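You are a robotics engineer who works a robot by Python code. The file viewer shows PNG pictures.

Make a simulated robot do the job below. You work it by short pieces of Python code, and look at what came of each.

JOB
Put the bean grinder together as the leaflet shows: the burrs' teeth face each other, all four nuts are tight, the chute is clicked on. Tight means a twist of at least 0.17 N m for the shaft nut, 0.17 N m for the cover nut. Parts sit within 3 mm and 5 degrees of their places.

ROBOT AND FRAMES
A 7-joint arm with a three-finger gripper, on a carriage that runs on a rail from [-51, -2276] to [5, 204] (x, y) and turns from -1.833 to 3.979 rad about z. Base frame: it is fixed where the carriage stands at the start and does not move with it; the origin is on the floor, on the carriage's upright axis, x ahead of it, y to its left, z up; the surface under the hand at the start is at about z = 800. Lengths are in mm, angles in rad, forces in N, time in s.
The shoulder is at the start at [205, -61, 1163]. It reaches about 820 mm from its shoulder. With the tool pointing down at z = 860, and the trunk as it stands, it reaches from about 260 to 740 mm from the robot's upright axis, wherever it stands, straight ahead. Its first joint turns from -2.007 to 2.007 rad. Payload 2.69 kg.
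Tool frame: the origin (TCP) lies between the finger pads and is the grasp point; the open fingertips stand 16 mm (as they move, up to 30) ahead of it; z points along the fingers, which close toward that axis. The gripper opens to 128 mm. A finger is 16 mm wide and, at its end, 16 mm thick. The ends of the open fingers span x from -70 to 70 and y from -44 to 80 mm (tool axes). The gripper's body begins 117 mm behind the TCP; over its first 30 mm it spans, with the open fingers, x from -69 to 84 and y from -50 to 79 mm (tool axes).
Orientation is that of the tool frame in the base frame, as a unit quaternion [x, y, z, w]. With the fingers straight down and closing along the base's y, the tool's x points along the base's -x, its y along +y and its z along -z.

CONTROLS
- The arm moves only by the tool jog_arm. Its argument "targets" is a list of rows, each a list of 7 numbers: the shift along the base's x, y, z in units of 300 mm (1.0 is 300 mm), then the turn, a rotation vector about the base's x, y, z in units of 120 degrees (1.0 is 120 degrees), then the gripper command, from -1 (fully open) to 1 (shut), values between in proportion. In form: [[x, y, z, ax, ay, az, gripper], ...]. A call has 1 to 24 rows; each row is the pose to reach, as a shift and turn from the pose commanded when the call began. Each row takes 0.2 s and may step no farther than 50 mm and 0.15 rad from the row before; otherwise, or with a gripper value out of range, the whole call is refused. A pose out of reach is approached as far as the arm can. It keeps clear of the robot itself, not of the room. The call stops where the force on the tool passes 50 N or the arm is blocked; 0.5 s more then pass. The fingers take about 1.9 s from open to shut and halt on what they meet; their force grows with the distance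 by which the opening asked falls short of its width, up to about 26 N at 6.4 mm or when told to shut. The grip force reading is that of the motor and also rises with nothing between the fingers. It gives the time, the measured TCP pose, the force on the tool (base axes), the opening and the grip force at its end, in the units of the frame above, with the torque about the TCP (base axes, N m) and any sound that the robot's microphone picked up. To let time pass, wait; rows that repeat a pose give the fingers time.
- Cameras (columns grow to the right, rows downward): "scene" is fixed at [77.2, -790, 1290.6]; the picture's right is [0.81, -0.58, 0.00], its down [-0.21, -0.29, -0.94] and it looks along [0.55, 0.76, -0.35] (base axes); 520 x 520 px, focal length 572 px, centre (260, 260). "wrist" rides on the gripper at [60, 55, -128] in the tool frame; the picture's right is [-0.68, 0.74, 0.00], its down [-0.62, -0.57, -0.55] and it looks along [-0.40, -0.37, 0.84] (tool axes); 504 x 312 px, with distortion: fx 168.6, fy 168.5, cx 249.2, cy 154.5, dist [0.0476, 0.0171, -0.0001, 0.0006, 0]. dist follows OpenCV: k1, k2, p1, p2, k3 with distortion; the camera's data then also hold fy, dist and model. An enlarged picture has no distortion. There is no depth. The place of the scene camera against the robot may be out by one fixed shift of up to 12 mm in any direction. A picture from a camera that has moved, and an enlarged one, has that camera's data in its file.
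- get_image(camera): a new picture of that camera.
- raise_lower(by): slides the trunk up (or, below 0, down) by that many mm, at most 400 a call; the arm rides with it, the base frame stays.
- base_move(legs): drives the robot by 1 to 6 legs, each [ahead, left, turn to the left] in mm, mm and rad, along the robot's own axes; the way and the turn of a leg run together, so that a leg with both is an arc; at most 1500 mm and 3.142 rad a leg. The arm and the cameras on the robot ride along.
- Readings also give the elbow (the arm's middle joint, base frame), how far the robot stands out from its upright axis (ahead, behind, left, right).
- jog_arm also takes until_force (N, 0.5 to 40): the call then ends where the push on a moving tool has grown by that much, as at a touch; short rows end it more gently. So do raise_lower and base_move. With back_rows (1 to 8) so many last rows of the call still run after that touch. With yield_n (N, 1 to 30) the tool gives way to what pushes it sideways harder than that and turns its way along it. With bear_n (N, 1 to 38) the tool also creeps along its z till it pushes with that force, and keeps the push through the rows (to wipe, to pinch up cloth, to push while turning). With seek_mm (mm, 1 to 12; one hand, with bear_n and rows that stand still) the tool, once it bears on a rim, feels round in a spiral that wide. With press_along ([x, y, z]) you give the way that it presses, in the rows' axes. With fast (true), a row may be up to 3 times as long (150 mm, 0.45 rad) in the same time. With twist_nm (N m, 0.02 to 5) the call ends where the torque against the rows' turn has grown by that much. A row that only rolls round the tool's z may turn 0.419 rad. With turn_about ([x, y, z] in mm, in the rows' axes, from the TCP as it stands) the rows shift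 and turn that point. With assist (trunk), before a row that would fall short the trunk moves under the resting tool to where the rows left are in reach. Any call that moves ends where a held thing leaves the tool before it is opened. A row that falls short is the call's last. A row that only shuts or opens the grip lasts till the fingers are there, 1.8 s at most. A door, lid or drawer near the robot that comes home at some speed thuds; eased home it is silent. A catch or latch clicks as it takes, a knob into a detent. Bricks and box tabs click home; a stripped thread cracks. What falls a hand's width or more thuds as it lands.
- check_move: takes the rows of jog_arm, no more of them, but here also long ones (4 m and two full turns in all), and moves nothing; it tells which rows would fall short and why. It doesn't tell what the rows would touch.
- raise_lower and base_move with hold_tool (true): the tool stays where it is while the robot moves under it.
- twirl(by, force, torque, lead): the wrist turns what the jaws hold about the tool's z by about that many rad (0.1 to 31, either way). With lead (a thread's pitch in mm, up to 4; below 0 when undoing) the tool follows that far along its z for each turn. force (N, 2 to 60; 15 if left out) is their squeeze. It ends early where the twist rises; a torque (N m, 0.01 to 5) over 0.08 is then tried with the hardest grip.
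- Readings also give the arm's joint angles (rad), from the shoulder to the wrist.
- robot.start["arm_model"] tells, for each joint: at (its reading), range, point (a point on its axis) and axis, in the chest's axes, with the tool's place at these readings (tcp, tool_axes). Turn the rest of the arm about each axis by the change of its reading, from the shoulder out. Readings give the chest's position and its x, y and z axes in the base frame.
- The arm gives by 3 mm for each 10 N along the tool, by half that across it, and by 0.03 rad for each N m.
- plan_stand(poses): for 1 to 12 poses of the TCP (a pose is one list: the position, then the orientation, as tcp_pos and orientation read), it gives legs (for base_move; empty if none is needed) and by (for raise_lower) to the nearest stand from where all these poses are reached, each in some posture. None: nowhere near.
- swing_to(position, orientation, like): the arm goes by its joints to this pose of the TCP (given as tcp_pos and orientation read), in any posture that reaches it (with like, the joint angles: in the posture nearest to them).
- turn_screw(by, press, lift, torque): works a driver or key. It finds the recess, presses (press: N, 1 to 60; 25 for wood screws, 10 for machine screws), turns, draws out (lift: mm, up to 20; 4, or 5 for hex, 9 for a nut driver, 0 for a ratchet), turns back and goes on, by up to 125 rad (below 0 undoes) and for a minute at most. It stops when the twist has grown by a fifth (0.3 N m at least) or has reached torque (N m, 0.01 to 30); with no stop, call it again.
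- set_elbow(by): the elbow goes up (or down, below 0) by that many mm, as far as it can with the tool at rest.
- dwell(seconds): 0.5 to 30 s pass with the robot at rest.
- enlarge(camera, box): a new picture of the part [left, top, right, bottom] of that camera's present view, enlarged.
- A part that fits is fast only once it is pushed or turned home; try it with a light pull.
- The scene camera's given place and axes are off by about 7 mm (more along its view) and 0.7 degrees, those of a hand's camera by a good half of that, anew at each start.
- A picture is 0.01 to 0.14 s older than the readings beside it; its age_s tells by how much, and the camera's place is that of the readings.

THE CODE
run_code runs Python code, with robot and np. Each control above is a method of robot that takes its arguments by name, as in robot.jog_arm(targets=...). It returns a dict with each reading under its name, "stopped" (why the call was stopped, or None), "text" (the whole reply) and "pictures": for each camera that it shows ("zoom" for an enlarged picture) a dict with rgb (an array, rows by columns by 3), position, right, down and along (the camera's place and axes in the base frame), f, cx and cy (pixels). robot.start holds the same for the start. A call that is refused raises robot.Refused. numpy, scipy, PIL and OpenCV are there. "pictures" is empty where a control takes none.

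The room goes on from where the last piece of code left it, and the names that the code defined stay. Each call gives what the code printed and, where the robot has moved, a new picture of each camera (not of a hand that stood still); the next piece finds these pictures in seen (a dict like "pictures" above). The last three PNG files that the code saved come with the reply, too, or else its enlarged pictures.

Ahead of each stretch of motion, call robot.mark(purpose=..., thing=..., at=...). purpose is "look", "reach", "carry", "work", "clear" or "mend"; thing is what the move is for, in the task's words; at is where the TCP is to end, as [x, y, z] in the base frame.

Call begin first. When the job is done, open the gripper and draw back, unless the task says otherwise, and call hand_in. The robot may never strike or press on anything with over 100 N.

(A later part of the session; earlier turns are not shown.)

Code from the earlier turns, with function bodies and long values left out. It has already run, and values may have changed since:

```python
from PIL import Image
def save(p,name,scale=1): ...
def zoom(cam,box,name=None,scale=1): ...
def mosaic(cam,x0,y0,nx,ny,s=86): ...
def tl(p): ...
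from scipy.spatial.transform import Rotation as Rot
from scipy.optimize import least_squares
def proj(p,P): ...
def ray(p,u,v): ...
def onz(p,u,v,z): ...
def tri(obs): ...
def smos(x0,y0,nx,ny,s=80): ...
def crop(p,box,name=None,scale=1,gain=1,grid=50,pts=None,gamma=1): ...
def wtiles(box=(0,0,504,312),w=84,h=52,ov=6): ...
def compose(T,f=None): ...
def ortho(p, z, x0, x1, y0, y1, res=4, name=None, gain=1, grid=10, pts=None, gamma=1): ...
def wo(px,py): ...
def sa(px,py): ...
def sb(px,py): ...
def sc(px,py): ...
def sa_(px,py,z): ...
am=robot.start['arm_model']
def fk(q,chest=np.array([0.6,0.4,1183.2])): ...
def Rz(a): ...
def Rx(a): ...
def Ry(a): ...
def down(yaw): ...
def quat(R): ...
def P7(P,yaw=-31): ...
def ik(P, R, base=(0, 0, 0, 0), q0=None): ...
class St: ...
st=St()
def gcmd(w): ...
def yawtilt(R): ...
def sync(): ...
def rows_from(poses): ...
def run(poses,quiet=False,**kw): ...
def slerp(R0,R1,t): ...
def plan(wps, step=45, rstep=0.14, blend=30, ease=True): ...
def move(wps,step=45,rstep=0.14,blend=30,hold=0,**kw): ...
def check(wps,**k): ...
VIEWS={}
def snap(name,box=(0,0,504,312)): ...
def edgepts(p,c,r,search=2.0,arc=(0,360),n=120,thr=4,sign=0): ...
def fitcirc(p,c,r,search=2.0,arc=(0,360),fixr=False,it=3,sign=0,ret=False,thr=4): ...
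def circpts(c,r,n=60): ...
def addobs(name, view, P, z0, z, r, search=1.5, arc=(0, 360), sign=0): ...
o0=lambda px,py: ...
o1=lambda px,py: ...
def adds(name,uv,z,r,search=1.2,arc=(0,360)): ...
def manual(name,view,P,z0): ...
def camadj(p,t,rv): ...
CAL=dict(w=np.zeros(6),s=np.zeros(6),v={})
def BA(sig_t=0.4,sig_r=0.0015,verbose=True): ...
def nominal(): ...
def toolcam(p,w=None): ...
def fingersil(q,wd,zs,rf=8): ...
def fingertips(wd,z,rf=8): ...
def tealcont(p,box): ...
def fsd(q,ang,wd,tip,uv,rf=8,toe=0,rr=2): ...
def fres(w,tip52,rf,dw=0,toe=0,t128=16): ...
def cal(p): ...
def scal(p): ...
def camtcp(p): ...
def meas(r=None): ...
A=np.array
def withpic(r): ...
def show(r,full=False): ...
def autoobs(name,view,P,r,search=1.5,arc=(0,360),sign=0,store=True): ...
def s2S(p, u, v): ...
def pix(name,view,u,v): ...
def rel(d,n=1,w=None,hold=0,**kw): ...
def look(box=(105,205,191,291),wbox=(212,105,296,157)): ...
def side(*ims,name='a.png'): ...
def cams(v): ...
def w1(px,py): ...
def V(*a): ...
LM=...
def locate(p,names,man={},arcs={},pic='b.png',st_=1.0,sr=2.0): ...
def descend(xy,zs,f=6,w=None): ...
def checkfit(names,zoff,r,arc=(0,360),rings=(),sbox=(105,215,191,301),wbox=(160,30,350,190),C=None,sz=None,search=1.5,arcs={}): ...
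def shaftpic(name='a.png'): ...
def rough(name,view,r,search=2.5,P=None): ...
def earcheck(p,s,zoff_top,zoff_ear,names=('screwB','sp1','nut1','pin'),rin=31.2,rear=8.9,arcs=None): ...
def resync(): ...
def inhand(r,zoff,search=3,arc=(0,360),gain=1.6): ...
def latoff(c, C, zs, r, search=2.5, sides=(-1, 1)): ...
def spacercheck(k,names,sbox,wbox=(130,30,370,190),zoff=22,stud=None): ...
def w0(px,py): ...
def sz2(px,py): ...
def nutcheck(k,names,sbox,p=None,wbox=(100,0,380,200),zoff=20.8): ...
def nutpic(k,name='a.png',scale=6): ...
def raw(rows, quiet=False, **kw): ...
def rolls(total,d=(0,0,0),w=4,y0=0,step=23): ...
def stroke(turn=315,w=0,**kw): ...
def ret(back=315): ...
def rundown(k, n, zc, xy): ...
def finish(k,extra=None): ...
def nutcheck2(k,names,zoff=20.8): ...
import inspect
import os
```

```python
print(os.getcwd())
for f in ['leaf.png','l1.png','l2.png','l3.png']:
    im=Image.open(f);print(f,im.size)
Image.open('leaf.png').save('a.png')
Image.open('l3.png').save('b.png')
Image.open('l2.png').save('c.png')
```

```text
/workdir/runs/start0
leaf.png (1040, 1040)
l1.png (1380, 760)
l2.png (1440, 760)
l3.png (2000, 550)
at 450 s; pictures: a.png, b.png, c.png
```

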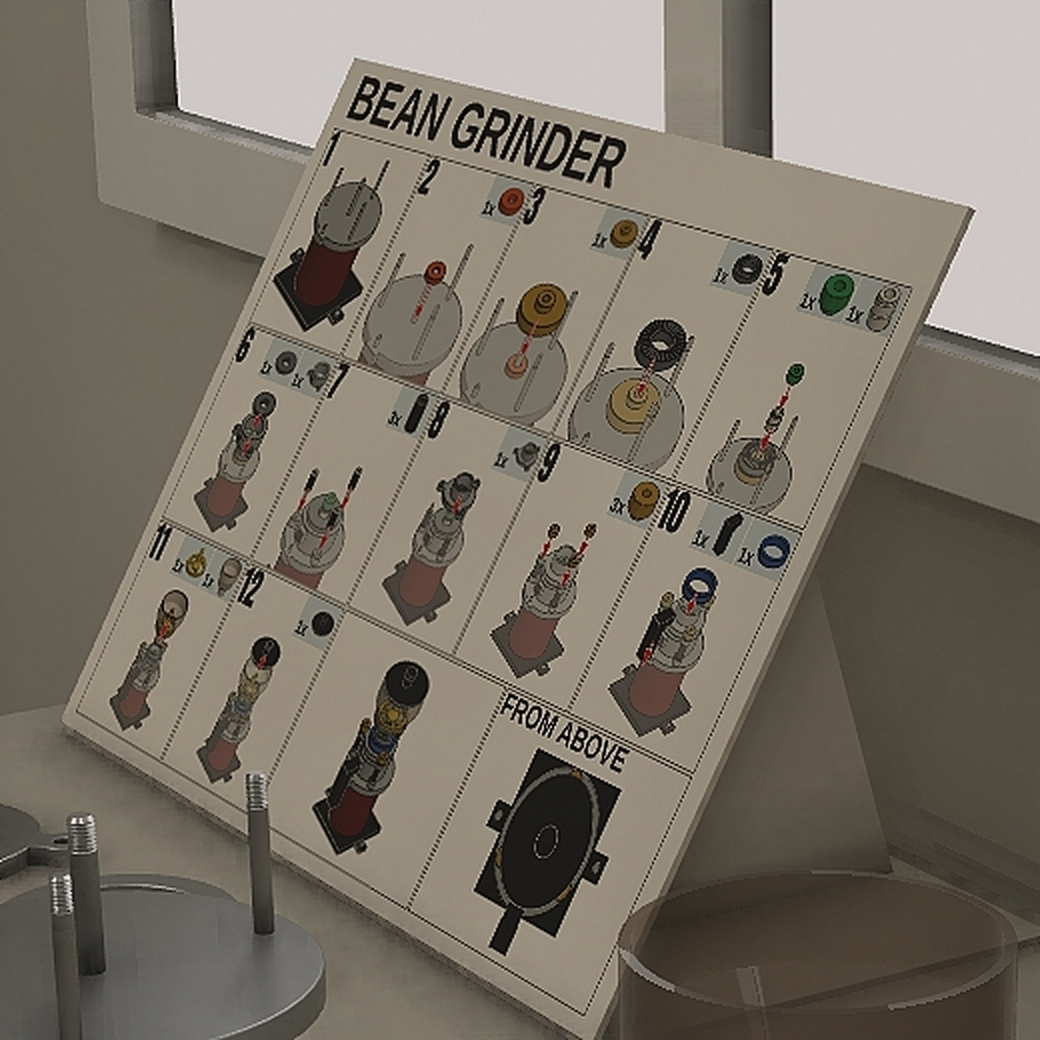

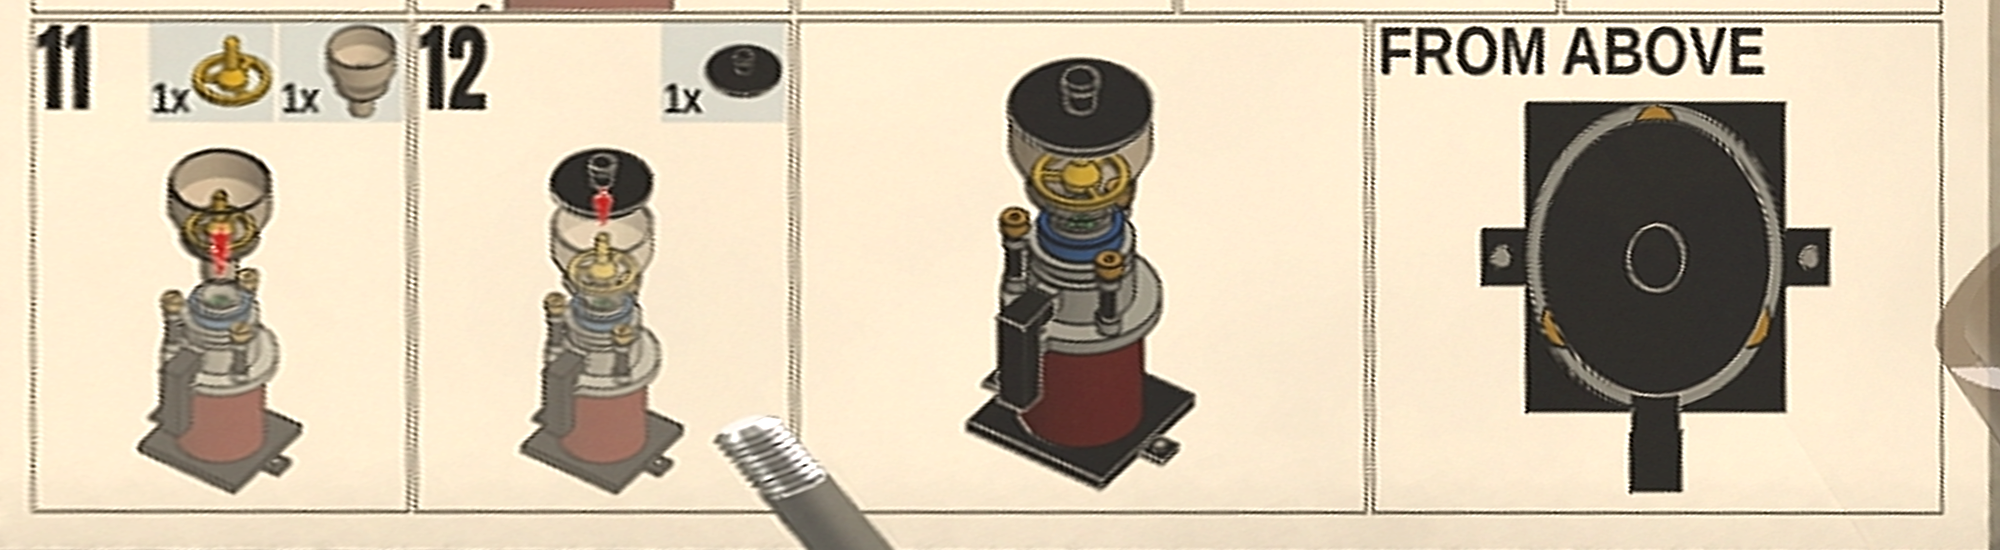

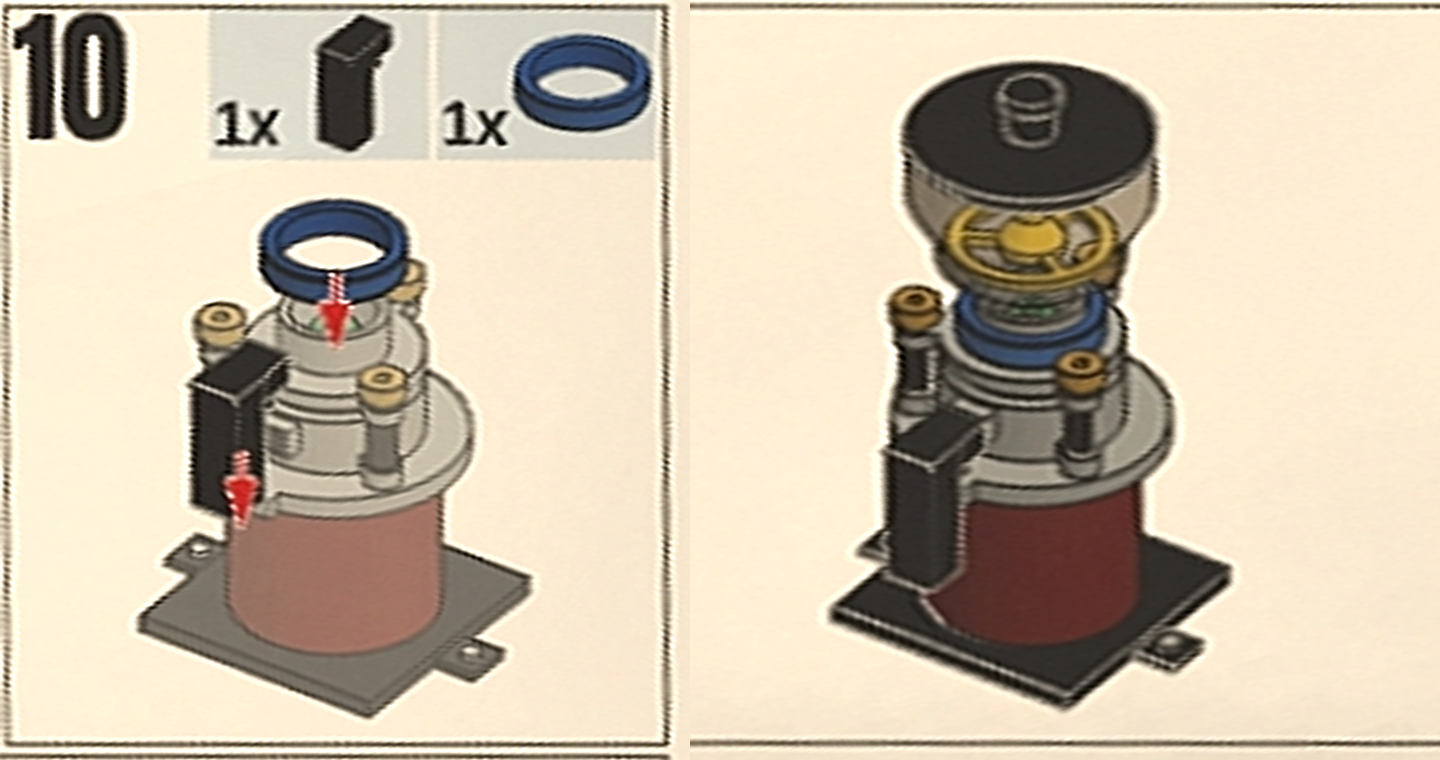

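```python
for k,v in VIEWS.items():
    if 'P' in v: 
        uv=proj(v,[475,-10,812])[0]
        print(k,v['position'].round(0),uv.round(0),v['rgb'].shape)
print(am)
s=scal(zoom('scene',[0,0,520,520]))
for u,v in [(4,256),(130,232),(205,519),(300,262)]: print(onz(s,u,v,800))
```

```text
v0 [ 422.   16. 1356.] [440. 370.] (1094, 1486, 3)
v1 [ 428.  202. 1356.] [357. 617.] (1155, 1850, 3)
v2 [ 544.  287. 1056.] [ 269. 1141.] (1447, 1775, 3)
v3 [542. 282. 958.] [  83. 1304.] (930, 1174, 3)
v4 [ 448.  180. 1112.] [558. 817.] (1219, 1400, 3)
v5 [446. 426. 961.] [ 142. 1652.] (1386, 1782, 3)
v6 [ 450.  181. 1095.] [436. 734.] (875, 1116, 3)
tmp [ 447.   68. 1109.] [503. 174.] (1153, 1622, 3)
v7 [ 533.   49. 1101.] [1480.   89.] (1110, 1714, 3)
v8 [ 396.  130. 1101.] [571. 661.] (1101, 2289, 3)
v9 [532. 379. 969.] [-445. 1157.] (939, 1057, 3)
v10 [ 414.  159. 1122.] [461. 675.] (1164, 1458, 3)
v11 [377. 508. 962.] [-411. 1366.] (938, 1842, 3)
v12 [ 417. -195.  975.] [1642.  332.] (1504, 1665, 3)
v13 [530. 546. 970.] [-569. 1328.] (939, 1057, 3)
v14 [ 394.  122. 1119.] [523. 535.] (1046, 1395, 3)
v15 [ 420. -368.  962.] [2624. 1044.] (1055, 2730, 3)
v16 [298. -39. 962.] [1033.  652.] (1113, 1453, 3)
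{'at': [0.40143, -0.48852, 0.0391, 1.51337, -0.62884, 1.93679, -0.54175], 'range': [[-1.95477, 1.95477], [-2.35619, 2.35619], [-0.31416, 2.70526], [0.03491, 2.56563], [-2.86234, 2.86234], [-2.86234, 2.86234], [-3.00197, 3.00197]], 'point': [[60.0, 0.0, -100.0], [204.5, -61.4, -20.0], [204.5, -61.4, 0.0], [250.6, -57.3, 285.6], [324.3, -50.9, 322.1], [482.2, -37.1, 325.0], [482.2, -37.1, 255.0]], 'axis': [[0.0, 0.0, -1.0], [0.0, 0.0, -1.0], [-0.087, 0.9962, 0.0], [-0.087, 0.9962, 0.0], [0.996, 0.087, 0.0184], [0.4466, 0.742, -0.5], [0.0001, 0.0001, -1.0]], 'slides': [False, False, False, False, False, False, False], 'tcp': [482.2, -37.1, 45.0], 'tool_axes': [[-1.0, 0.0001, -0.0001], [0.0001, 1.0, 0.0001], [0.0001, 0.0001, -1.0]]}
[333.93 621.18 800.  ]
[658.08 619.87 800.  ]
[ 305.39 -363.38  800.  ]
[886.89 174.42 800.  ]
at 450 s; pictures: 1271_zoom.png
```

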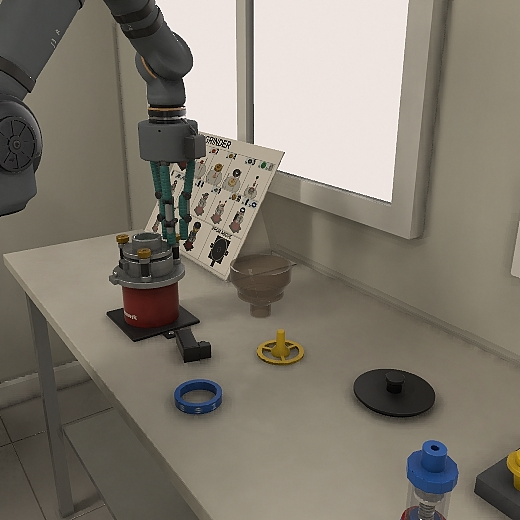

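```python
ims=[]
for k in ['v1','v8','v16','v12']:
    v=cal(VIEWS[k]);u,w_=proj(v,[470,-40,812])[0]
    d=np.linalg.norm(v['position']-A([470,-40,812]));r=55*v['f']/d*1.3
    ims.append(crop(v,[u-r,w_-r,u+r,w_+r],None,250/r,2.2,gamma=0.7))
side(*ims,name='a.png')
v=cal(snap('v17'))
crop(v,[0,0,v['rgb'].shape[1],v['rgb'].shape[0]],'b.png',0.6,1.3,grid=200)
```

```text
at 450 s; pictures: a.png, b.png
```

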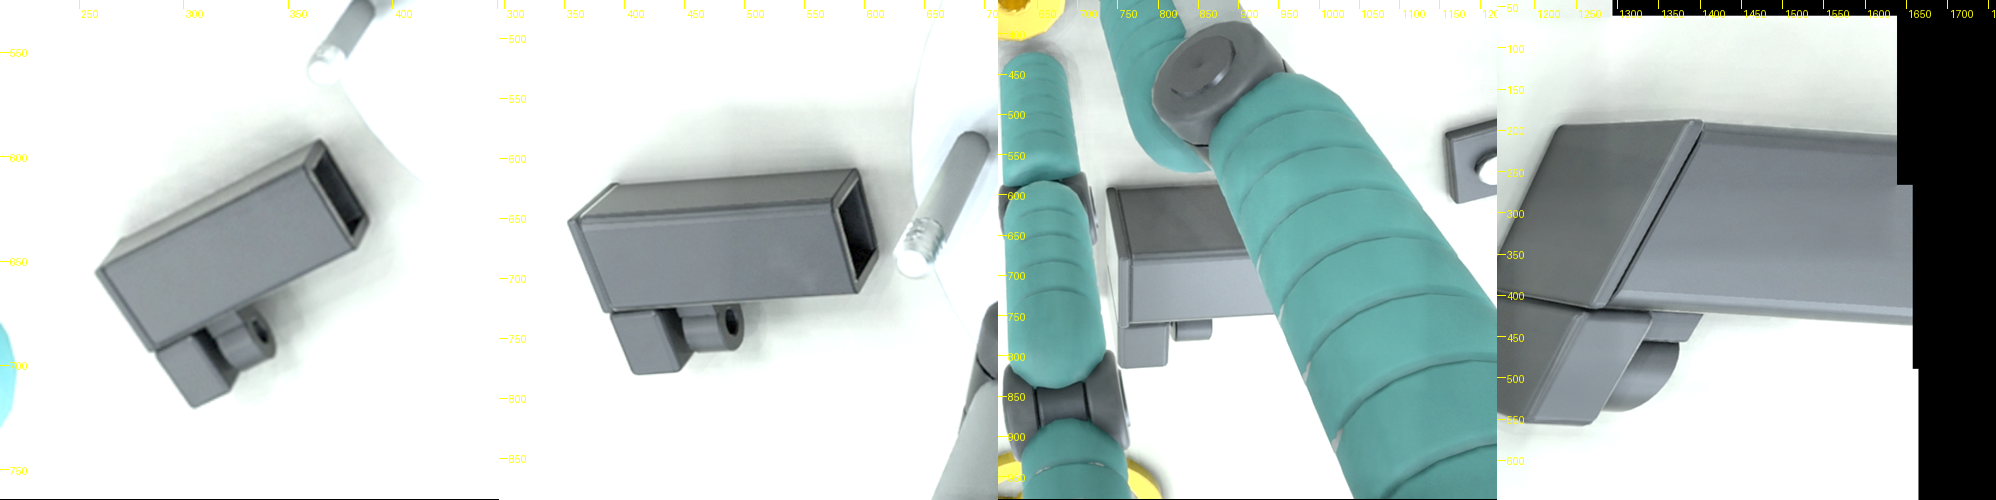

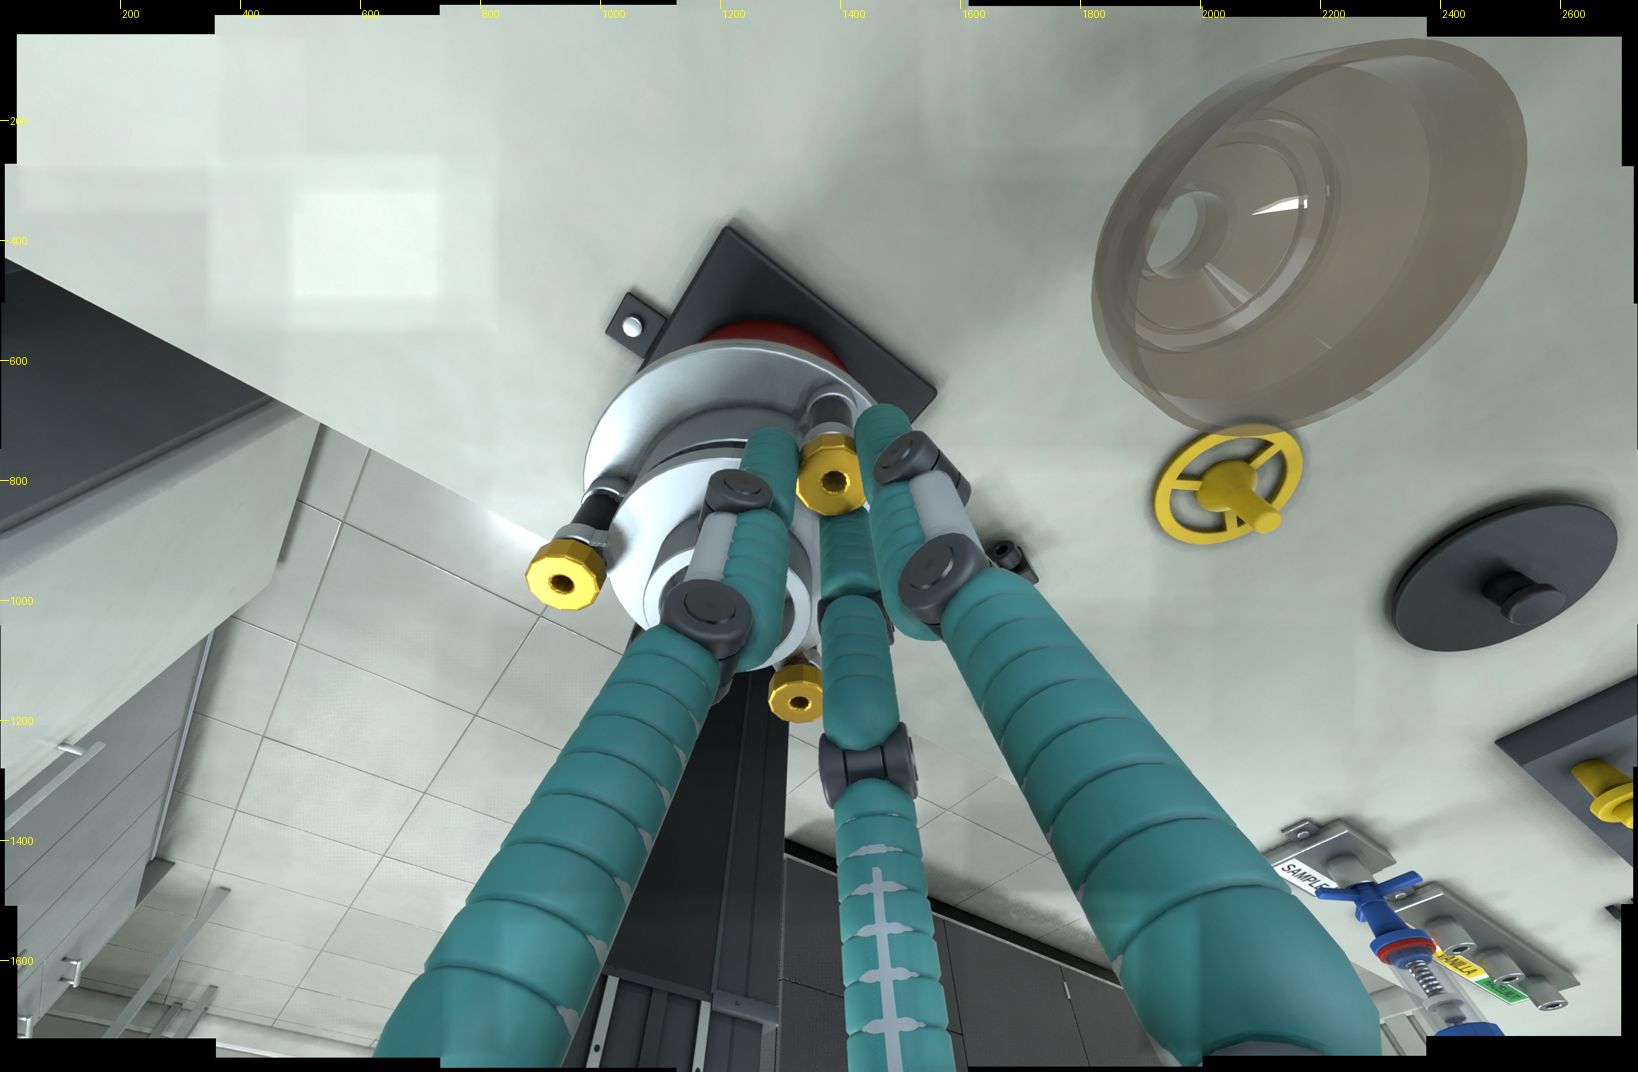

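```python
resync();print(st.P,yawtilt(st.R))
# chute frame: columns u (arm), v (thickness), h (up); origin: outer face, v=0 face, bottom end
def Cframe(u,h): 
    u=A(u,float);h=A(h,float);return np.stack([u,np.cross(h,u),h],1)
a=np.radians(-17)
CL=Cframe([np.cos(a),np.sin(a),0],[np.sin(a),-np.cos(a),0]);OL=A([463,-6.5,800.])
a=np.radians(-1.25)
CF=Cframe([np.cos(a),np.sin(a),0],[0,0,1]);OF=A([410.1,104.3,927-65.5])-CF@A([35.5,12.25,0])
def graspC(t,third,tipc,R=47,off=28):
    t=np.radians(t);z=A([np.sin(t),-np.cos(t),0]);y=third*A([np.cos(t),np.sin(t),0]);x=np.cross(y,z)
    P=A(tipc)+z*8-z*off+y*R/2
    return P,np.stack([x,y,z],1)
def quat(R): return list(map(float,Rot.from_matrix(R).as_quat()))
for nm,g in {'top':graspC(0,-1,[15,10,32.75]),'side72':graspC(72,1,[25,11,32.75]),'side65':graspC(65,1,[25,11,32.75])}.items():
    P1,R1=OL+CL@g[0],CL@g[1];P2,R2=OF+CF@g[0],CF@g[1]
    print(nm,P1.round(0),P2.round(0),R1[:,2].round(2),R2[:,2].round(2))
    print(robot.plan_stand(poses=[list(map(float,P1))+quat(R1),list(map(float,P2))+quat(R2),list(map(float,P2+V(0,0,25)))+quat(R2)])['text'])
```

```text
[524.87 101.23 972.74] [-101.85    0.02   -0.17]
top [445. -35. 830.] [366. 123. 894.] [ 0.  0. -1.] [-0.02 -1.    0.  ]
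legs: [[3.1, 158.1, 0.0]]
by: 0.0
side72 [466. -42. 840.] [388. 132. 894.] [ 0.91 -0.28 -0.31] [ 0.94 -0.33  0.  ]
legs: []
by: 0.0
side65 [469. -43. 841.] [392. 133. 894.] [ 0.87 -0.26 -0.42] [ 0.9  -0.44  0.  ]
legs: []
by: 0.0
at 450 s; pictures: scene, wrist
```

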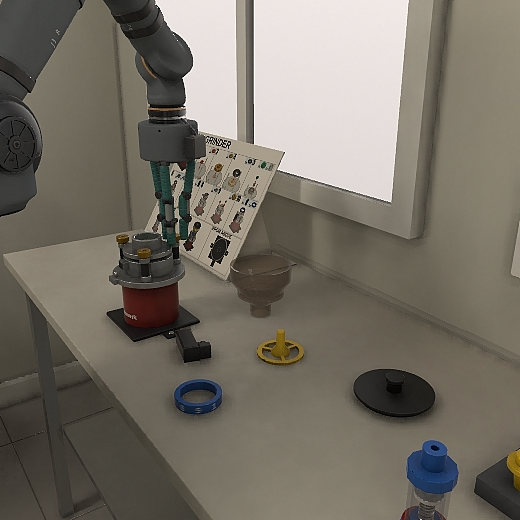

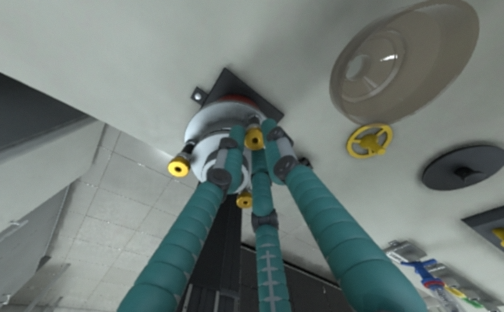

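```python
np.set_printoptions(precision=2,suppress=True,linewidth=160)
q0=A(st.r['joint_angles']) if 'joint_angles' in st.r else None
print(st.r.keys())
def track(wps,base,q0,pr=3):
    ps=plan(wps,step=30,rstep=0.1);q=q0;out=[]
    for i,(P,R,w) in enumerate(ps):
        q,e=ik(P,R,base,q);out.append((q,e))
        if i%pr==0 or i==len(ps)-1:
            J=fk(q,np.zeros(3))[2]@Rz(np.degrees(base[2])).T+A([0.6+base[0],0.4+base[1],1183.2+base[3]])
            print(i,P.round(0),q,round(e,1),'elb',J[3].round(0),'wr',J[5].round(0))
    return out
```

```text
dict_keys(['stopped', 'text', 'clock', 'tcp_pos', 'orientation', 'wrist_force', 'wrist_torque', 'grip_width', 'grip_force', 'joint angles', 'elbow', "joints allow a turn about the tool's z of", 'trunk travel left (down, up)', 'robot x, y, heading', 'stands out', 'chest position', 'chest axes', 'stopped in row 10', 'pictures'])
at 450 s; pictures: none, as the robot has not moved
```

```python
q0=A(st.r['joint angles']);print(q0)
base=(-1,-128,0,-9.5)
g=graspC(0,-1,[15,10,32.75]);P1,R1=OL+CL@g[0],CL@g[1];P2,R2=OF+CF@g[0],CF@g[1]
print(yawtilt(R1))
for base in [(-1,-128,0,-9.5),(3,100,0,-9.5),(5,200,0,-9.5)]:
    print(base)
    wps=[(V(525,101,1010),None,None),(P1+V(0,0,120),R1,None),(P1,R1,None),(P1+V(0,0,60),R1,None),(P2+V(-20,0,30),R2,None),(P2,R2,None)]
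    track(wps,base,q0,4)
g=graspC(70,1,[25,11,32.75]);P1,R1=OL+CL@g[0],CL@g[1];P2,R2=OF+CF@g[0],CF@g[1]
for base in [(-1,-128,0,-9.5),(-5,-300,0.6,-9.5)]:
    print('side',base)
    wps=[(V(525,101,1010),None,None),(P1+V(-30,0,120),R1,None),(P1,R1,None),(P1+V(0,0,60),R1,None),(P2+V(-20,0,30),R2,None),(P2,R2,None)]
    track(wps,base,q0,4)
```

```text
[-0.42 -0.06  0.55  1.84 -0.23  0.87  2.03]
[73.  0. -0.]
(-1, -128, 0, -9.5)
0 [525. 101. 989.] [-0.41 -0.06  0.51  1.83 -0.25  0.93  2.01] 0.0 elb [ 355.   14. 1407.] wr [ 525.  102. 1269.]
4 [ 516.   86. 1003.] [-0.35 -0.13  0.44  1.89 -0.25  0.95  1.66] 0.0 elb [ 344.   -3. 1418.] wr [ 516.   86. 1283.]
8 [506.  68. 995.] [-0.28 -0.2   0.42  1.98 -0.23  0.87  1.29] 0.0 elb [ 342.  -16. 1422.] wr [ 505.   69. 1275.]
12 [495.  50. 988.] [-0.2  -0.28  0.39  2.06 -0.21  0.8   0.91] 0.0 elb [ 340.  -30. 1426.] wr [ 495.   51. 1268.]
16 [485.  32. 980.] [-0.12 -0.36  0.38  2.14 -0.19  0.73  0.54] 0.0 elb [ 338.  -44. 1428.] wr [ 485.   33. 1260.]
20 [474.  15. 972.] [-0.04 -0.44  0.37  2.2  -0.17  0.66  0.16] 0.0 elb [ 337.  -58. 1429.] wr [ 474.   15. 1252.]
24 [464.  -3. 964.] [ 0.04 -0.52  0.36  2.27 -0.15  0.6  -0.22] 0.0 elb [ 335.  -71. 1430.] wr [ 464.   -3. 1244.]
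28 [454. -20. 956.] [ 0.12 -0.6   0.37  2.32 -0.14  0.53 -0.6 ] 0.0 elb [ 335.  -83. 1429.] wr [ 454.  -20. 1236.]
32 [445. -35. 924.] [ 0.19 -0.67  0.46  2.38 -0.09  0.35 -0.88] 0.0 elb [ 354.  -83. 1416.] wr [ 445.  -35. 1204.]
36 [442. -29. 883.] [ 0.19 -0.7   0.61  2.39 -0.04  0.17 -0.8 ] 0.0 elb [ 382.  -63. 1389.] wr [ 442.  -29. 1163.]
40 [421.   4. 899.] [-0.06 -0.75  0.71  2.13 -0.58  0.77 -0.38] 0.0 elb [ 364.   36. 1369.] wr [ 435.  110. 1157.]
44 [396.  44. 907.] [-0.36 -0.63  0.97  1.79 -0.75  1.34 -0.49] 0.0 elb [ 349.  140. 1308.] wr [ 416.  241. 1105.]
48 [371.  83. 916.] [-0.66 -0.41  1.31  1.35 -1.05  1.98 -0.8 ] 0.0 elb [ 322.  220. 1213.] wr [ 389.  341. 1023.]
52 [351. 119. 920.] [-1.15  0.12  1.71  0.83 -1.91  2.86 -1.63] 9.6 elb [ 268.  255. 1100.] wr [351. 393. 927.]
54 [366. 123. 894.] [-1.13  0.11  1.79  0.72 -1.94  2.86 -1.66] 22.4 elb [ 270.  247. 1078.] wr [358. 389. 911.]
(3, 100, 0, -9.5)
0 [525. 101. 989.] [-0.03  0.04  0.36  2.12 -0.21  0.77  1.57] 0.0 elb [ 353.  104. 1431.] wr [ 525.  102. 1269.]
4 [ 516.   86. 1003.] [ 0.05 -0.03  0.3   2.14 -0.22  0.82  1.2 ] 0.0 elb [ 338.   90. 1438.] wr [ 516.   86. 1283.]
8 [506.  68. 995.] [ 0.14 -0.11  0.29  2.19 -0.2   0.76  0.81] 0.0 elb [ 335.   74. 1439.] wr [ 505.   69. 1275.]
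12 [495.  50. 988.] [ 0.24 -0.19  0.29  2.24 -0.19  0.71  0.41] 0.0 elb [ 333.   58. 1439.] wr [ 495.   51. 1268.]
16 [485.  32. 980.] [ 0.33 -0.27  0.3   2.28 -0.17  0.66  0.01] 0.0 elb [ 330.   42. 1438.] wr [ 485.   33. 1260.]
20 [474.  15. 972.] [ 0.43 -0.35  0.31  2.31 -0.16  0.61 -0.39] 0.0 elb [ 328.   26. 1436.] wr [ 474.   15. 1252.]
24 [464.  -3. 964.] [ 0.52 -0.43  0.33  2.33 -0.14  0.56 -0.79] 0.0 elb [ 325.   10. 1434.] wr [ 464.   -3. 1244.]
28 [454. -20. 956.] [ 0.61 -0.5   0.35  2.35 -0.13  0.51 -1.19] 0.0 elb [ 323.   -5. 1431.] wr [ 454.  -20. 1236.]
32 [445. -35. 924.] [ 0.7  -0.56  0.46  2.37 -0.09  0.36 -1.5 ] 0.0 elb [ 342.  -21. 1415.] wr [ 445.  -35. 1204.]
36 [442. -29. 883.] [ 0.7  -0.59  0.61  2.4  -0.04  0.16 -1.43] 0.0 elb [ 375.  -22. 1390.] wr [ 442.  -29. 1163.]
40 [421.   4. 899.] [ 0.77 -1.2   0.66  2.28 -0.86  0.61 -0.39] 0.0 elb [ 362.   77. 1379.] wr [ 435.  110. 1157.]
44 [396.  44. 907.] [ 0.47 -1.26  0.86  2.17 -0.9   1.01 -0.28] 0.0 elb [ 374.  199. 1333.] wr [ 416.  241. 1105.]
48 [371.  83. 916.] [ 0.15 -1.15  1.16  1.97 -0.9   1.4  -0.36] 0.0 elb [ 369.  310. 1256.] wr [ 389.  341. 1023.]
52 [351. 119. 920.] [-0.16 -0.95  1.51  1.7  -1.02  1.82 -0.54] 0.0 elb [ 349.  382. 1155.] wr [357. 399. 920.]
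54 [366. 123. 894.] [-0.19 -0.87  1.61  1.56 -1.09  1.87 -0.58] 0.0 elb [ 359.  378. 1128.] wr [373. 403. 894.]
(5, 200, 0, -9.5)
0 [525. 101. 989.] [ 0.15  0.1   0.38  2.08 -0.21  0.8   1.33] 0.0 elb [ 356.  144. 1428.] wr [ 525.  102. 1269.]
4 [ 516.   86. 1003.] [ 0.23  0.03  0.33  2.08 -0.23  0.85  0.96] 0.0 elb [ 341.  132. 1434.] wr [ 516.   86. 1283.]
8 [506.  68. 995.] [ 0.32 -0.05  0.33  2.12 -0.21  0.8   0.56] 0.0 elb [ 337.  116. 1433.] wr [ 505.   69. 1275.]
12 [495.  50. 988.] [ 0.42 -0.13  0.34  2.15 -0.2   0.75  0.15] 0.0 elb [ 333.   99. 1432.] wr [ 495.   51. 1268.]
16 [485.  32. 980.] [ 0.51 -0.2   0.36  2.17 -0.19  0.71 -0.25] 0.0 elb [ 330.   83. 1430.] wr [ 485.   33. 1260.]
20 [474.  15. 972.] [ 0.61 -0.27  0.38  2.18 -0.17  0.67 -0.66] 0.0 elb [ 326.   66. 1428.] wr [ 474.   15. 1252.]
24 [464.  -3. 964.] [ 0.7  -0.34  0.4   2.19 -0.16  0.64 -1.07] 0.0 elb [ 321.   50. 1424.] wr [ 464.   -3. 1244.]
28 [454. -20. 956.] [ 0.78 -0.41  0.43  2.19 -0.15  0.6  -1.48] 0.0 elb [ 318.   34. 1420.] wr [ 454.  -20. 1236.]
32 [445. -35. 924.] [ 0.86 -0.46  0.53  2.2  -0.12  0.48 -1.79] 0.0 elb [ 330.   14. 1404.] wr [ 445.  -35. 1204.]
36 [442. -29. 883.] [ 0.86 -0.48  0.65  2.23 -0.07  0.29 -1.73] 0.0 elb [ 356.    5. 1380.] wr [ 442.  -29. 1163.]
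40 [421.   4. 899.] [ 1.02 -1.17  0.67  2.26 -1.03  0.57 -0.48] 0.0 elb [ 351.   98. 1377.] wr [ 435.  110. 1157.]
44 [396.  44. 907.] [ 0.81 -1.38  0.85  2.23 -1.11  0.96 -0.23] 0.0 elb [ 376.  215. 1336.] wr [ 416.  241. 1105.]
48 [371.  83. 916.] [ 0.51 -1.37  1.15  2.1  -1.03  1.29 -0.24] 0.0 elb [ 382.  334. 1258.] wr [ 389.  341. 1023.]
52 [351. 119. 920.] [ 0.21 -1.24  1.51  1.86 -1.02  1.63 -0.37] 0.0 elb [ 368.  416. 1155.] wr [357. 399. 920.]
54 [366. 123. 894.] [ 0.17 -1.16  1.6   1.73 -1.08  1.69 -0.41] 0.0 elb [ 378.  412. 1130.] wr [373. 403. 894.]
side (-1, -128, 0, -9.5)
0 [525. 101. 989.] [-0.41 -0.06  0.51  1.83 -0.25  0.93  2.01] 0.0 elb [ 355.   14. 1407.] wr [ 525.  102. 1269.]
4 [501.  61. 996.] [-0.63  0.14  0.25  2.35 -0.81  0.42  2.83] 0.0 elb [ 279.   16. 1443.] wr [ 411.   86. 1260.]
8 [472.  15. 980.] [-1.95  1.83  0.54  1.97 -1.28  0.28  3.  ] 52.7 elb [ 177.   40. 1402.] wr [ 341.   60. 1235.]
12 [446. -29. 962.] [-1.95  1.97  0.45  2.02 -1.36  0.21  3.  ] 167.6 elb [ 157.   16. 1417.] wr [ 330.   13. 1258.]
16 [460. -42. 868.] [-1.95  1.98  0.88  1.64 -1.37  0.24  3.  ] 220.2 elb [ 244.   12. 1330.] wr [ 408.    8. 1160.]
20 [454. -19. 903.] [-1.95  1.59  0.98  1.55 -1.65  0.91  3.  ] 204.8 elb [ 242.  111. 1305.] wr [ 393.  169. 1134.]
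24 [430.  24. 909.] [-1.95  1.22  1.45  1.38 -2.07  1.63  3.  ] 155.8 elb [ 216.  211. 1174.] wr [294. 281. 963.]
28 [406.  68. 915.] [-1.95  1.09  1.49  1.68 -2.28  1.85  3.  ] 87.6 elb [ 188.  238. 1161.] wr [206. 259. 927.]
32 [382. 111. 921.] [-1.95  0.94  1.49  1.97 -2.35  1.94  3.  ] 12.9 elb [ 153.  264. 1160.] wr [131. 228. 928.]
36 [389. 132. 894.] [-1.89  0.83  1.61  1.86 -2.35  1.97  2.82] 0.0 elb [ 149.  271. 1126.] wr [128. 234. 894.]
side (-5, -300, 0.6, -9.5)
0 [525. 101. 989.] [-0.12  0.09  0.78  1.3  -0.35  1.25  2.06] 0.0 elb [ 347.  -28. 1352.] wr [ 525.  102. 1269.]
4 [501.  61. 996.] [-0.34  0.25  0.51  1.89 -0.68  0.7   2.71] 0.0 elb [ 269.  -31. 1408.] wr [ 411.   86. 1260.]
8 [472.  15. 980.] [-1.95  1.98  0.95  1.32 -1.22  0.73  3.  ] 4.6 elb [ 127.  -41. 1313.] wr [ 297.   69. 1191.]
12 [446. -29. 962.] [-1.95  1.87  1.24  0.93 -1.54  1.18  3.  ] 106.7 elb [ 133.    1. 1233.] wr [ 297.  135. 1129.]
16 [460. -42. 868.] [-1.95  1.85  2.    0.03 -1.75  1.3   3.  ] 86.9 elb [ 103.  -19. 1023.] wr [274. 126. 950.]
20 [454. -19. 903.] [-1.95  1.79  2.    0.03 -1.87  1.41  2.88] 76.2 elb [  92.   -8. 1022.] wr [254. 147. 950.]
24 [430.  24. 909.] [-1.95  1.67  2.01  0.03 -1.95  1.58  2.48] 52.1 elb [  69.   11. 1020.] wr [211. 184. 944.]
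28 [406.  68. 915.] [-1.95  1.56  2.03  0.03 -2.05  1.71  2.09] 29.0 elb [  47.   24. 1015.] wr [168. 210. 936.]
32 [382. 111. 921.] [-1.95  1.47  2.05  0.03 -2.14  1.8   1.71] 9.3 elb [  25.   33. 1011.] wr [128. 228. 927.]
36 [389. 132. 894.] [-1.8   1.3   2.1   0.07 -2.19  1.8   1.61] 0.0 elb [ 33.  45. 998.] wr [128. 234. 894.]
at 450 s; pictures: none, as the robot has not moved
```

```python
CH=dict(W=25.5,T=24.5,L=65.5,AU=18,AH=13,AT=20,SU=10,S0=39,S1=49,SR=6.5,HR=3.25)
def boxedges(u0,u1,v0,v1,h0,h1):
    E=[]
    for v in (v0,v1):
        for h in (h0,h1): E.append(([u0,v,h],[u1,v,h]))
    for u in (u0,u1):
        for h in (h0,h1): E.append(([u,v0,h],[u,v1,h]))
    for u in (u0,u1):
        for v in (v0,v1): E.append(([u,v,h0],[u,v,h1]))
    return E
def chutepts(O,C,m=None,d=2.0):
    m=m or CH;W,T,L=m['W'],m['T'],m['L']
    E=boxedges(0,W,0,T,0,L)+boxedges(W,W+m['AU'],T/2-m['AT']/2,T/2+m['AT']/2,L-m['AH'],L)
    pts=[np.linspace(a,b,max(2,int(np.linalg.norm(A(a)-A(b))/d))) for a,b in E]
    t=np.linspace(0,2*np.pi,24,endpoint=False)
    for h,r in ((m['S0'],m['SR']),(m['S0'],m['HR']),(m['S1'],m['SR'])):
        pts.append(np.stack([W+m['SU']+r*np.cos(t),T/2+r*np.sin(t),0*t+h],1))
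    return O+np.vstack(pts)@C.T
def chview(v,O,C,size=700,gain=2.0,gamma=0.7,m=None,ov=True,pad=12):
    uv=proj(v,chutepts(O,C,m));lo=uv.min(0)-pad;hi=uv.max(0)+pad
    return crop(v,[lo[0],lo[1],hi[0],hi[1]],None,size/max(hi-lo),gain,grid=20,pts=uv if ov else None,gamma=gamma)
print(CAL['cams'].keys() if isinstance(CAL['cams'],dict) else len(CAL['cams']))
sC=scal(zoom('scene',[150,305,236,391]))
v8=locate(VIEWS['v8'],['pin','screwA','guardring'],pic=None)
v16=cal(VIEWS['v16']);v12=cal(VIEWS['v12'])
side(chview(v8,OL,CL,1000),chview(sC,OL,CL,800),name='a.png')
side(chview(v12,OL,CL,900),chview(v16,OL,CL,900),name='b.png')
```

```text
dict_keys(['S', 'v0', 'v1', 'v2', 'v3', 'v4', 'v5', 'v7', 'v8'])
bad screwA [469.5   25.26 806.92   5.49   0.18  83.  ]
bad guardring [ 587.9  -134.23  805.32   38.97    0.03   92.  ]
located TCP [472.17 102.75 973.07] [21.65 -0.09  0.8 ] adj [ 0.06  0.28  0.14 -0.23  0.05  0.  ] {'pin': 0.0}
at 450 s; pictures: a.png, b.png
```

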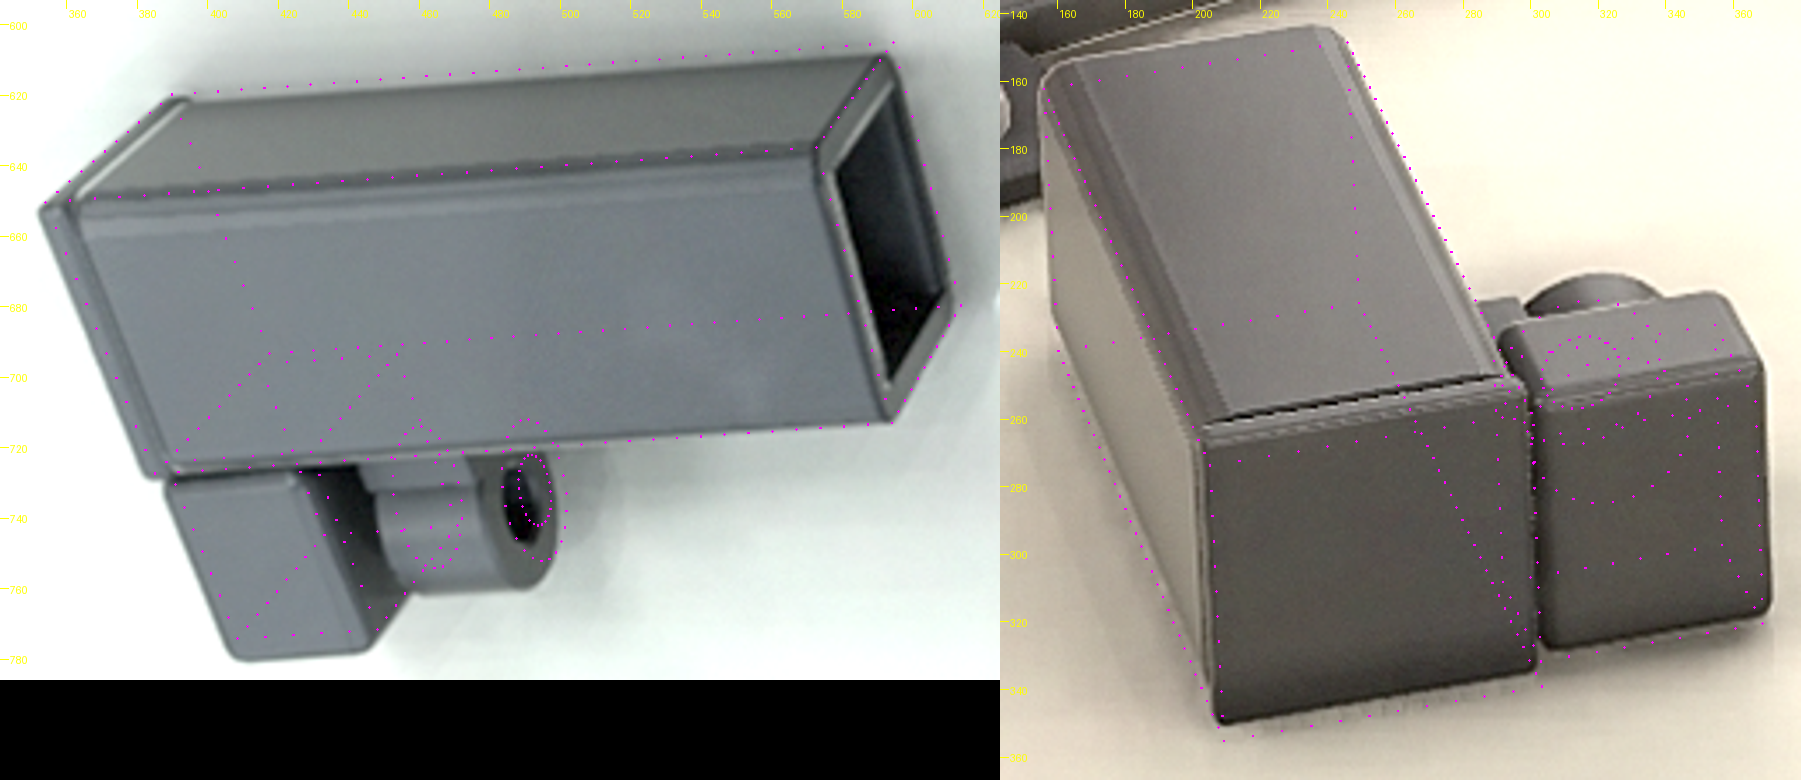

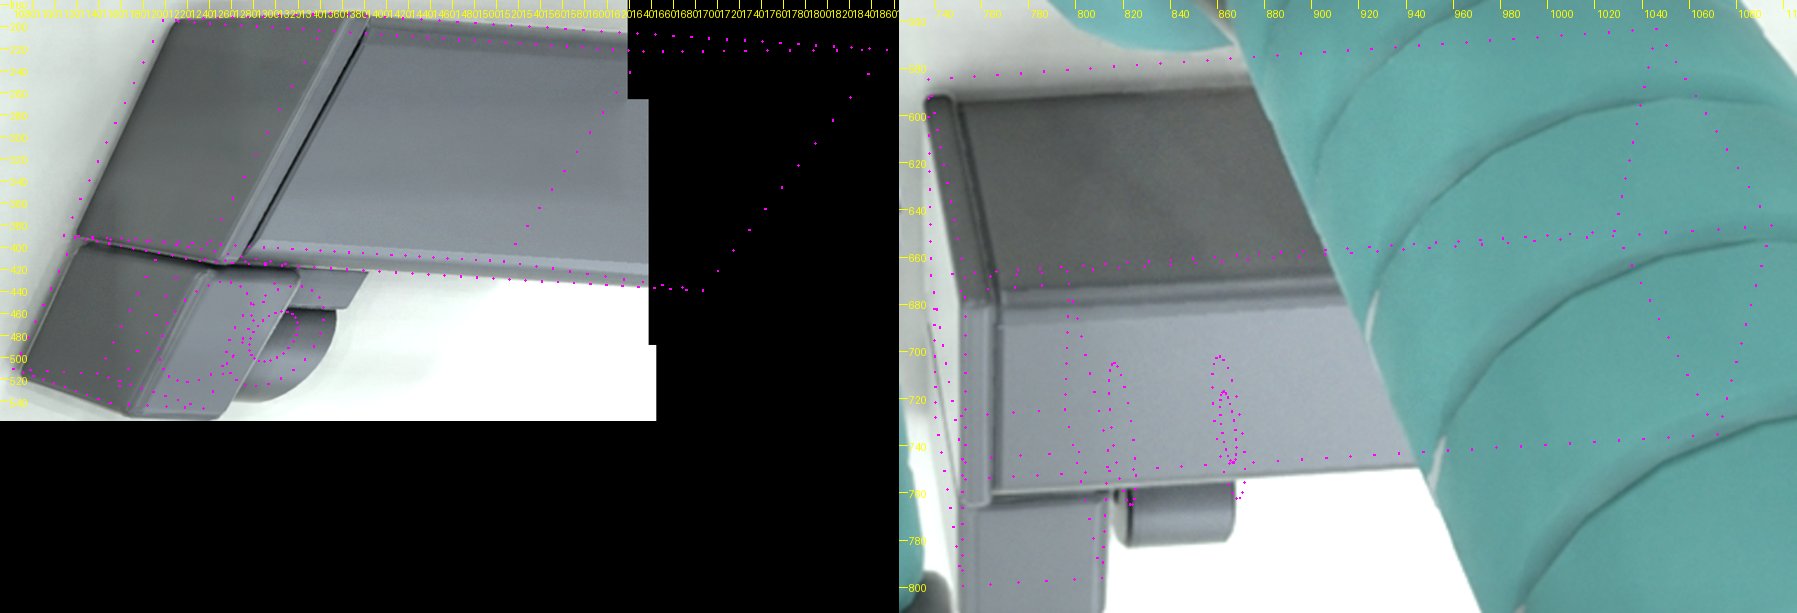

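```python
def chconv(v,O,C,size,m=None,pad=12):
    uv=proj(v,chutepts(O,C,m));lo=uv.min(0)-pad;hi=uv.max(0)+pad;s=size/max(hi-lo)
    return lambda x,y:A([int(lo[0])+x/s,int(lo[1])+y/s])
c8=chconv(v8,OL,CL,1000);cs=chconv(sC,OL,CL,800);c12=chconv(v12,OL,CL,900);c16=chconv(v16,OL,CL,900)
obs=[(0,'0T0',c8(818,148)),(0,'000',c8(888,52)),(0,'WT0',c8(890,423)),(0,'W00',c8(955,315)),(0,'0TL',c8(38,207)),(0,'WTL',c8(145,480)),(0,'00L',c8(170,95)),(0,'AtL',c8(234,662)),(0,'Atl',c8(370,654)),(0,'hole',c8(521,504)),
(1,'0TL',cs(203,443)),(1,'00L',cs(217,726)),(1,'W0L',cs(537,670)),(1,'WTL',cs(528,392)),(1,'0T0',cs(38,70)),(1,'WT0',cs(338,22)),(1,'AtL',cs(763,368)),(1,'AbL',cs(772,612)),(1,'Atl',cs(724,290)),
(2,'W0L',c12(76,236)),(2,'WTL',c12(218,265)),(2,'AbL',c12(19,375)),(2,'AtL',c12(124,419)),(2,'Atl',c12(218,422)),(2,'00L',c12(176,17)),
(3,'00L',c16(25,94)),(3,'0TL',c16(62,305)),(3,'WTL',c16(66,508))]
cm=[v8,sC,v12,v16]
def cp(k,x):
    W,T,L,AU,AH,AT,SU,S0=x[3:11]
    if k=='hole': return A([W+SU,T/2,S0])
    return A([{'0':0,'W':W,'A':W+AU}[k[0]],{'0':0,'T':T,'t':T/2+AT/2,'b':T/2-AT/2}[k[1]],{'0':0,'L':L,'l':L-AH}[k[2]]])
def unp(x):
    a=np.radians(x[2]);return A([x[0],x[1],800]),Cframe([np.cos(a),np.sin(a),0],[np.sin(a),-np.cos(a),0])
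def res(x):
    O,C=unp(x);r=[]
    for i,k,uv in obs:
        c=cm[i];P=O+C@cp(k,x)+x[11+3*i:14+3*i]
        r+=list((proj(c,P)[0]-uv)*np.linalg.norm(P-c['position'])/c['f']/0.3)
    return np.r_[r,x[11:]/0.8]
s=least_squares(res,np.r_[463,-6.5,-17,25.5,24.5,65.5,18,13,20,10,39,np.zeros(12)],loss='soft_l1');x=s.x
print(x, np.abs(res(x)).max())
OL,CL=unp(x);CH.update(dict(zip(['W','T','L','AU','AH','AT','SU','S0'],x[3:11])));CH['S1']=CH['S0']+10
side(chview(v8,OL+x[11:14],CL,1000),chview(sC,OL+x[14:17],CL,800),name='a.png')
side(chview(v12,OL+x[17:20],CL,900),chview(v16,OL+x[20:23],CL,900),name='b.png')
```

```text
[462.98  -6.16 -16.91  25.71  25.13  65.51  19.2   12.76  22.12  10.8   40.25  -0.12  -0.52   0.31  -0.07   0.8    0.82  -0.07   0.61   1.01   0.27  -0.97
   1.63] 2.863498924680396
at 450 s; pictures: a.png, b.png
```

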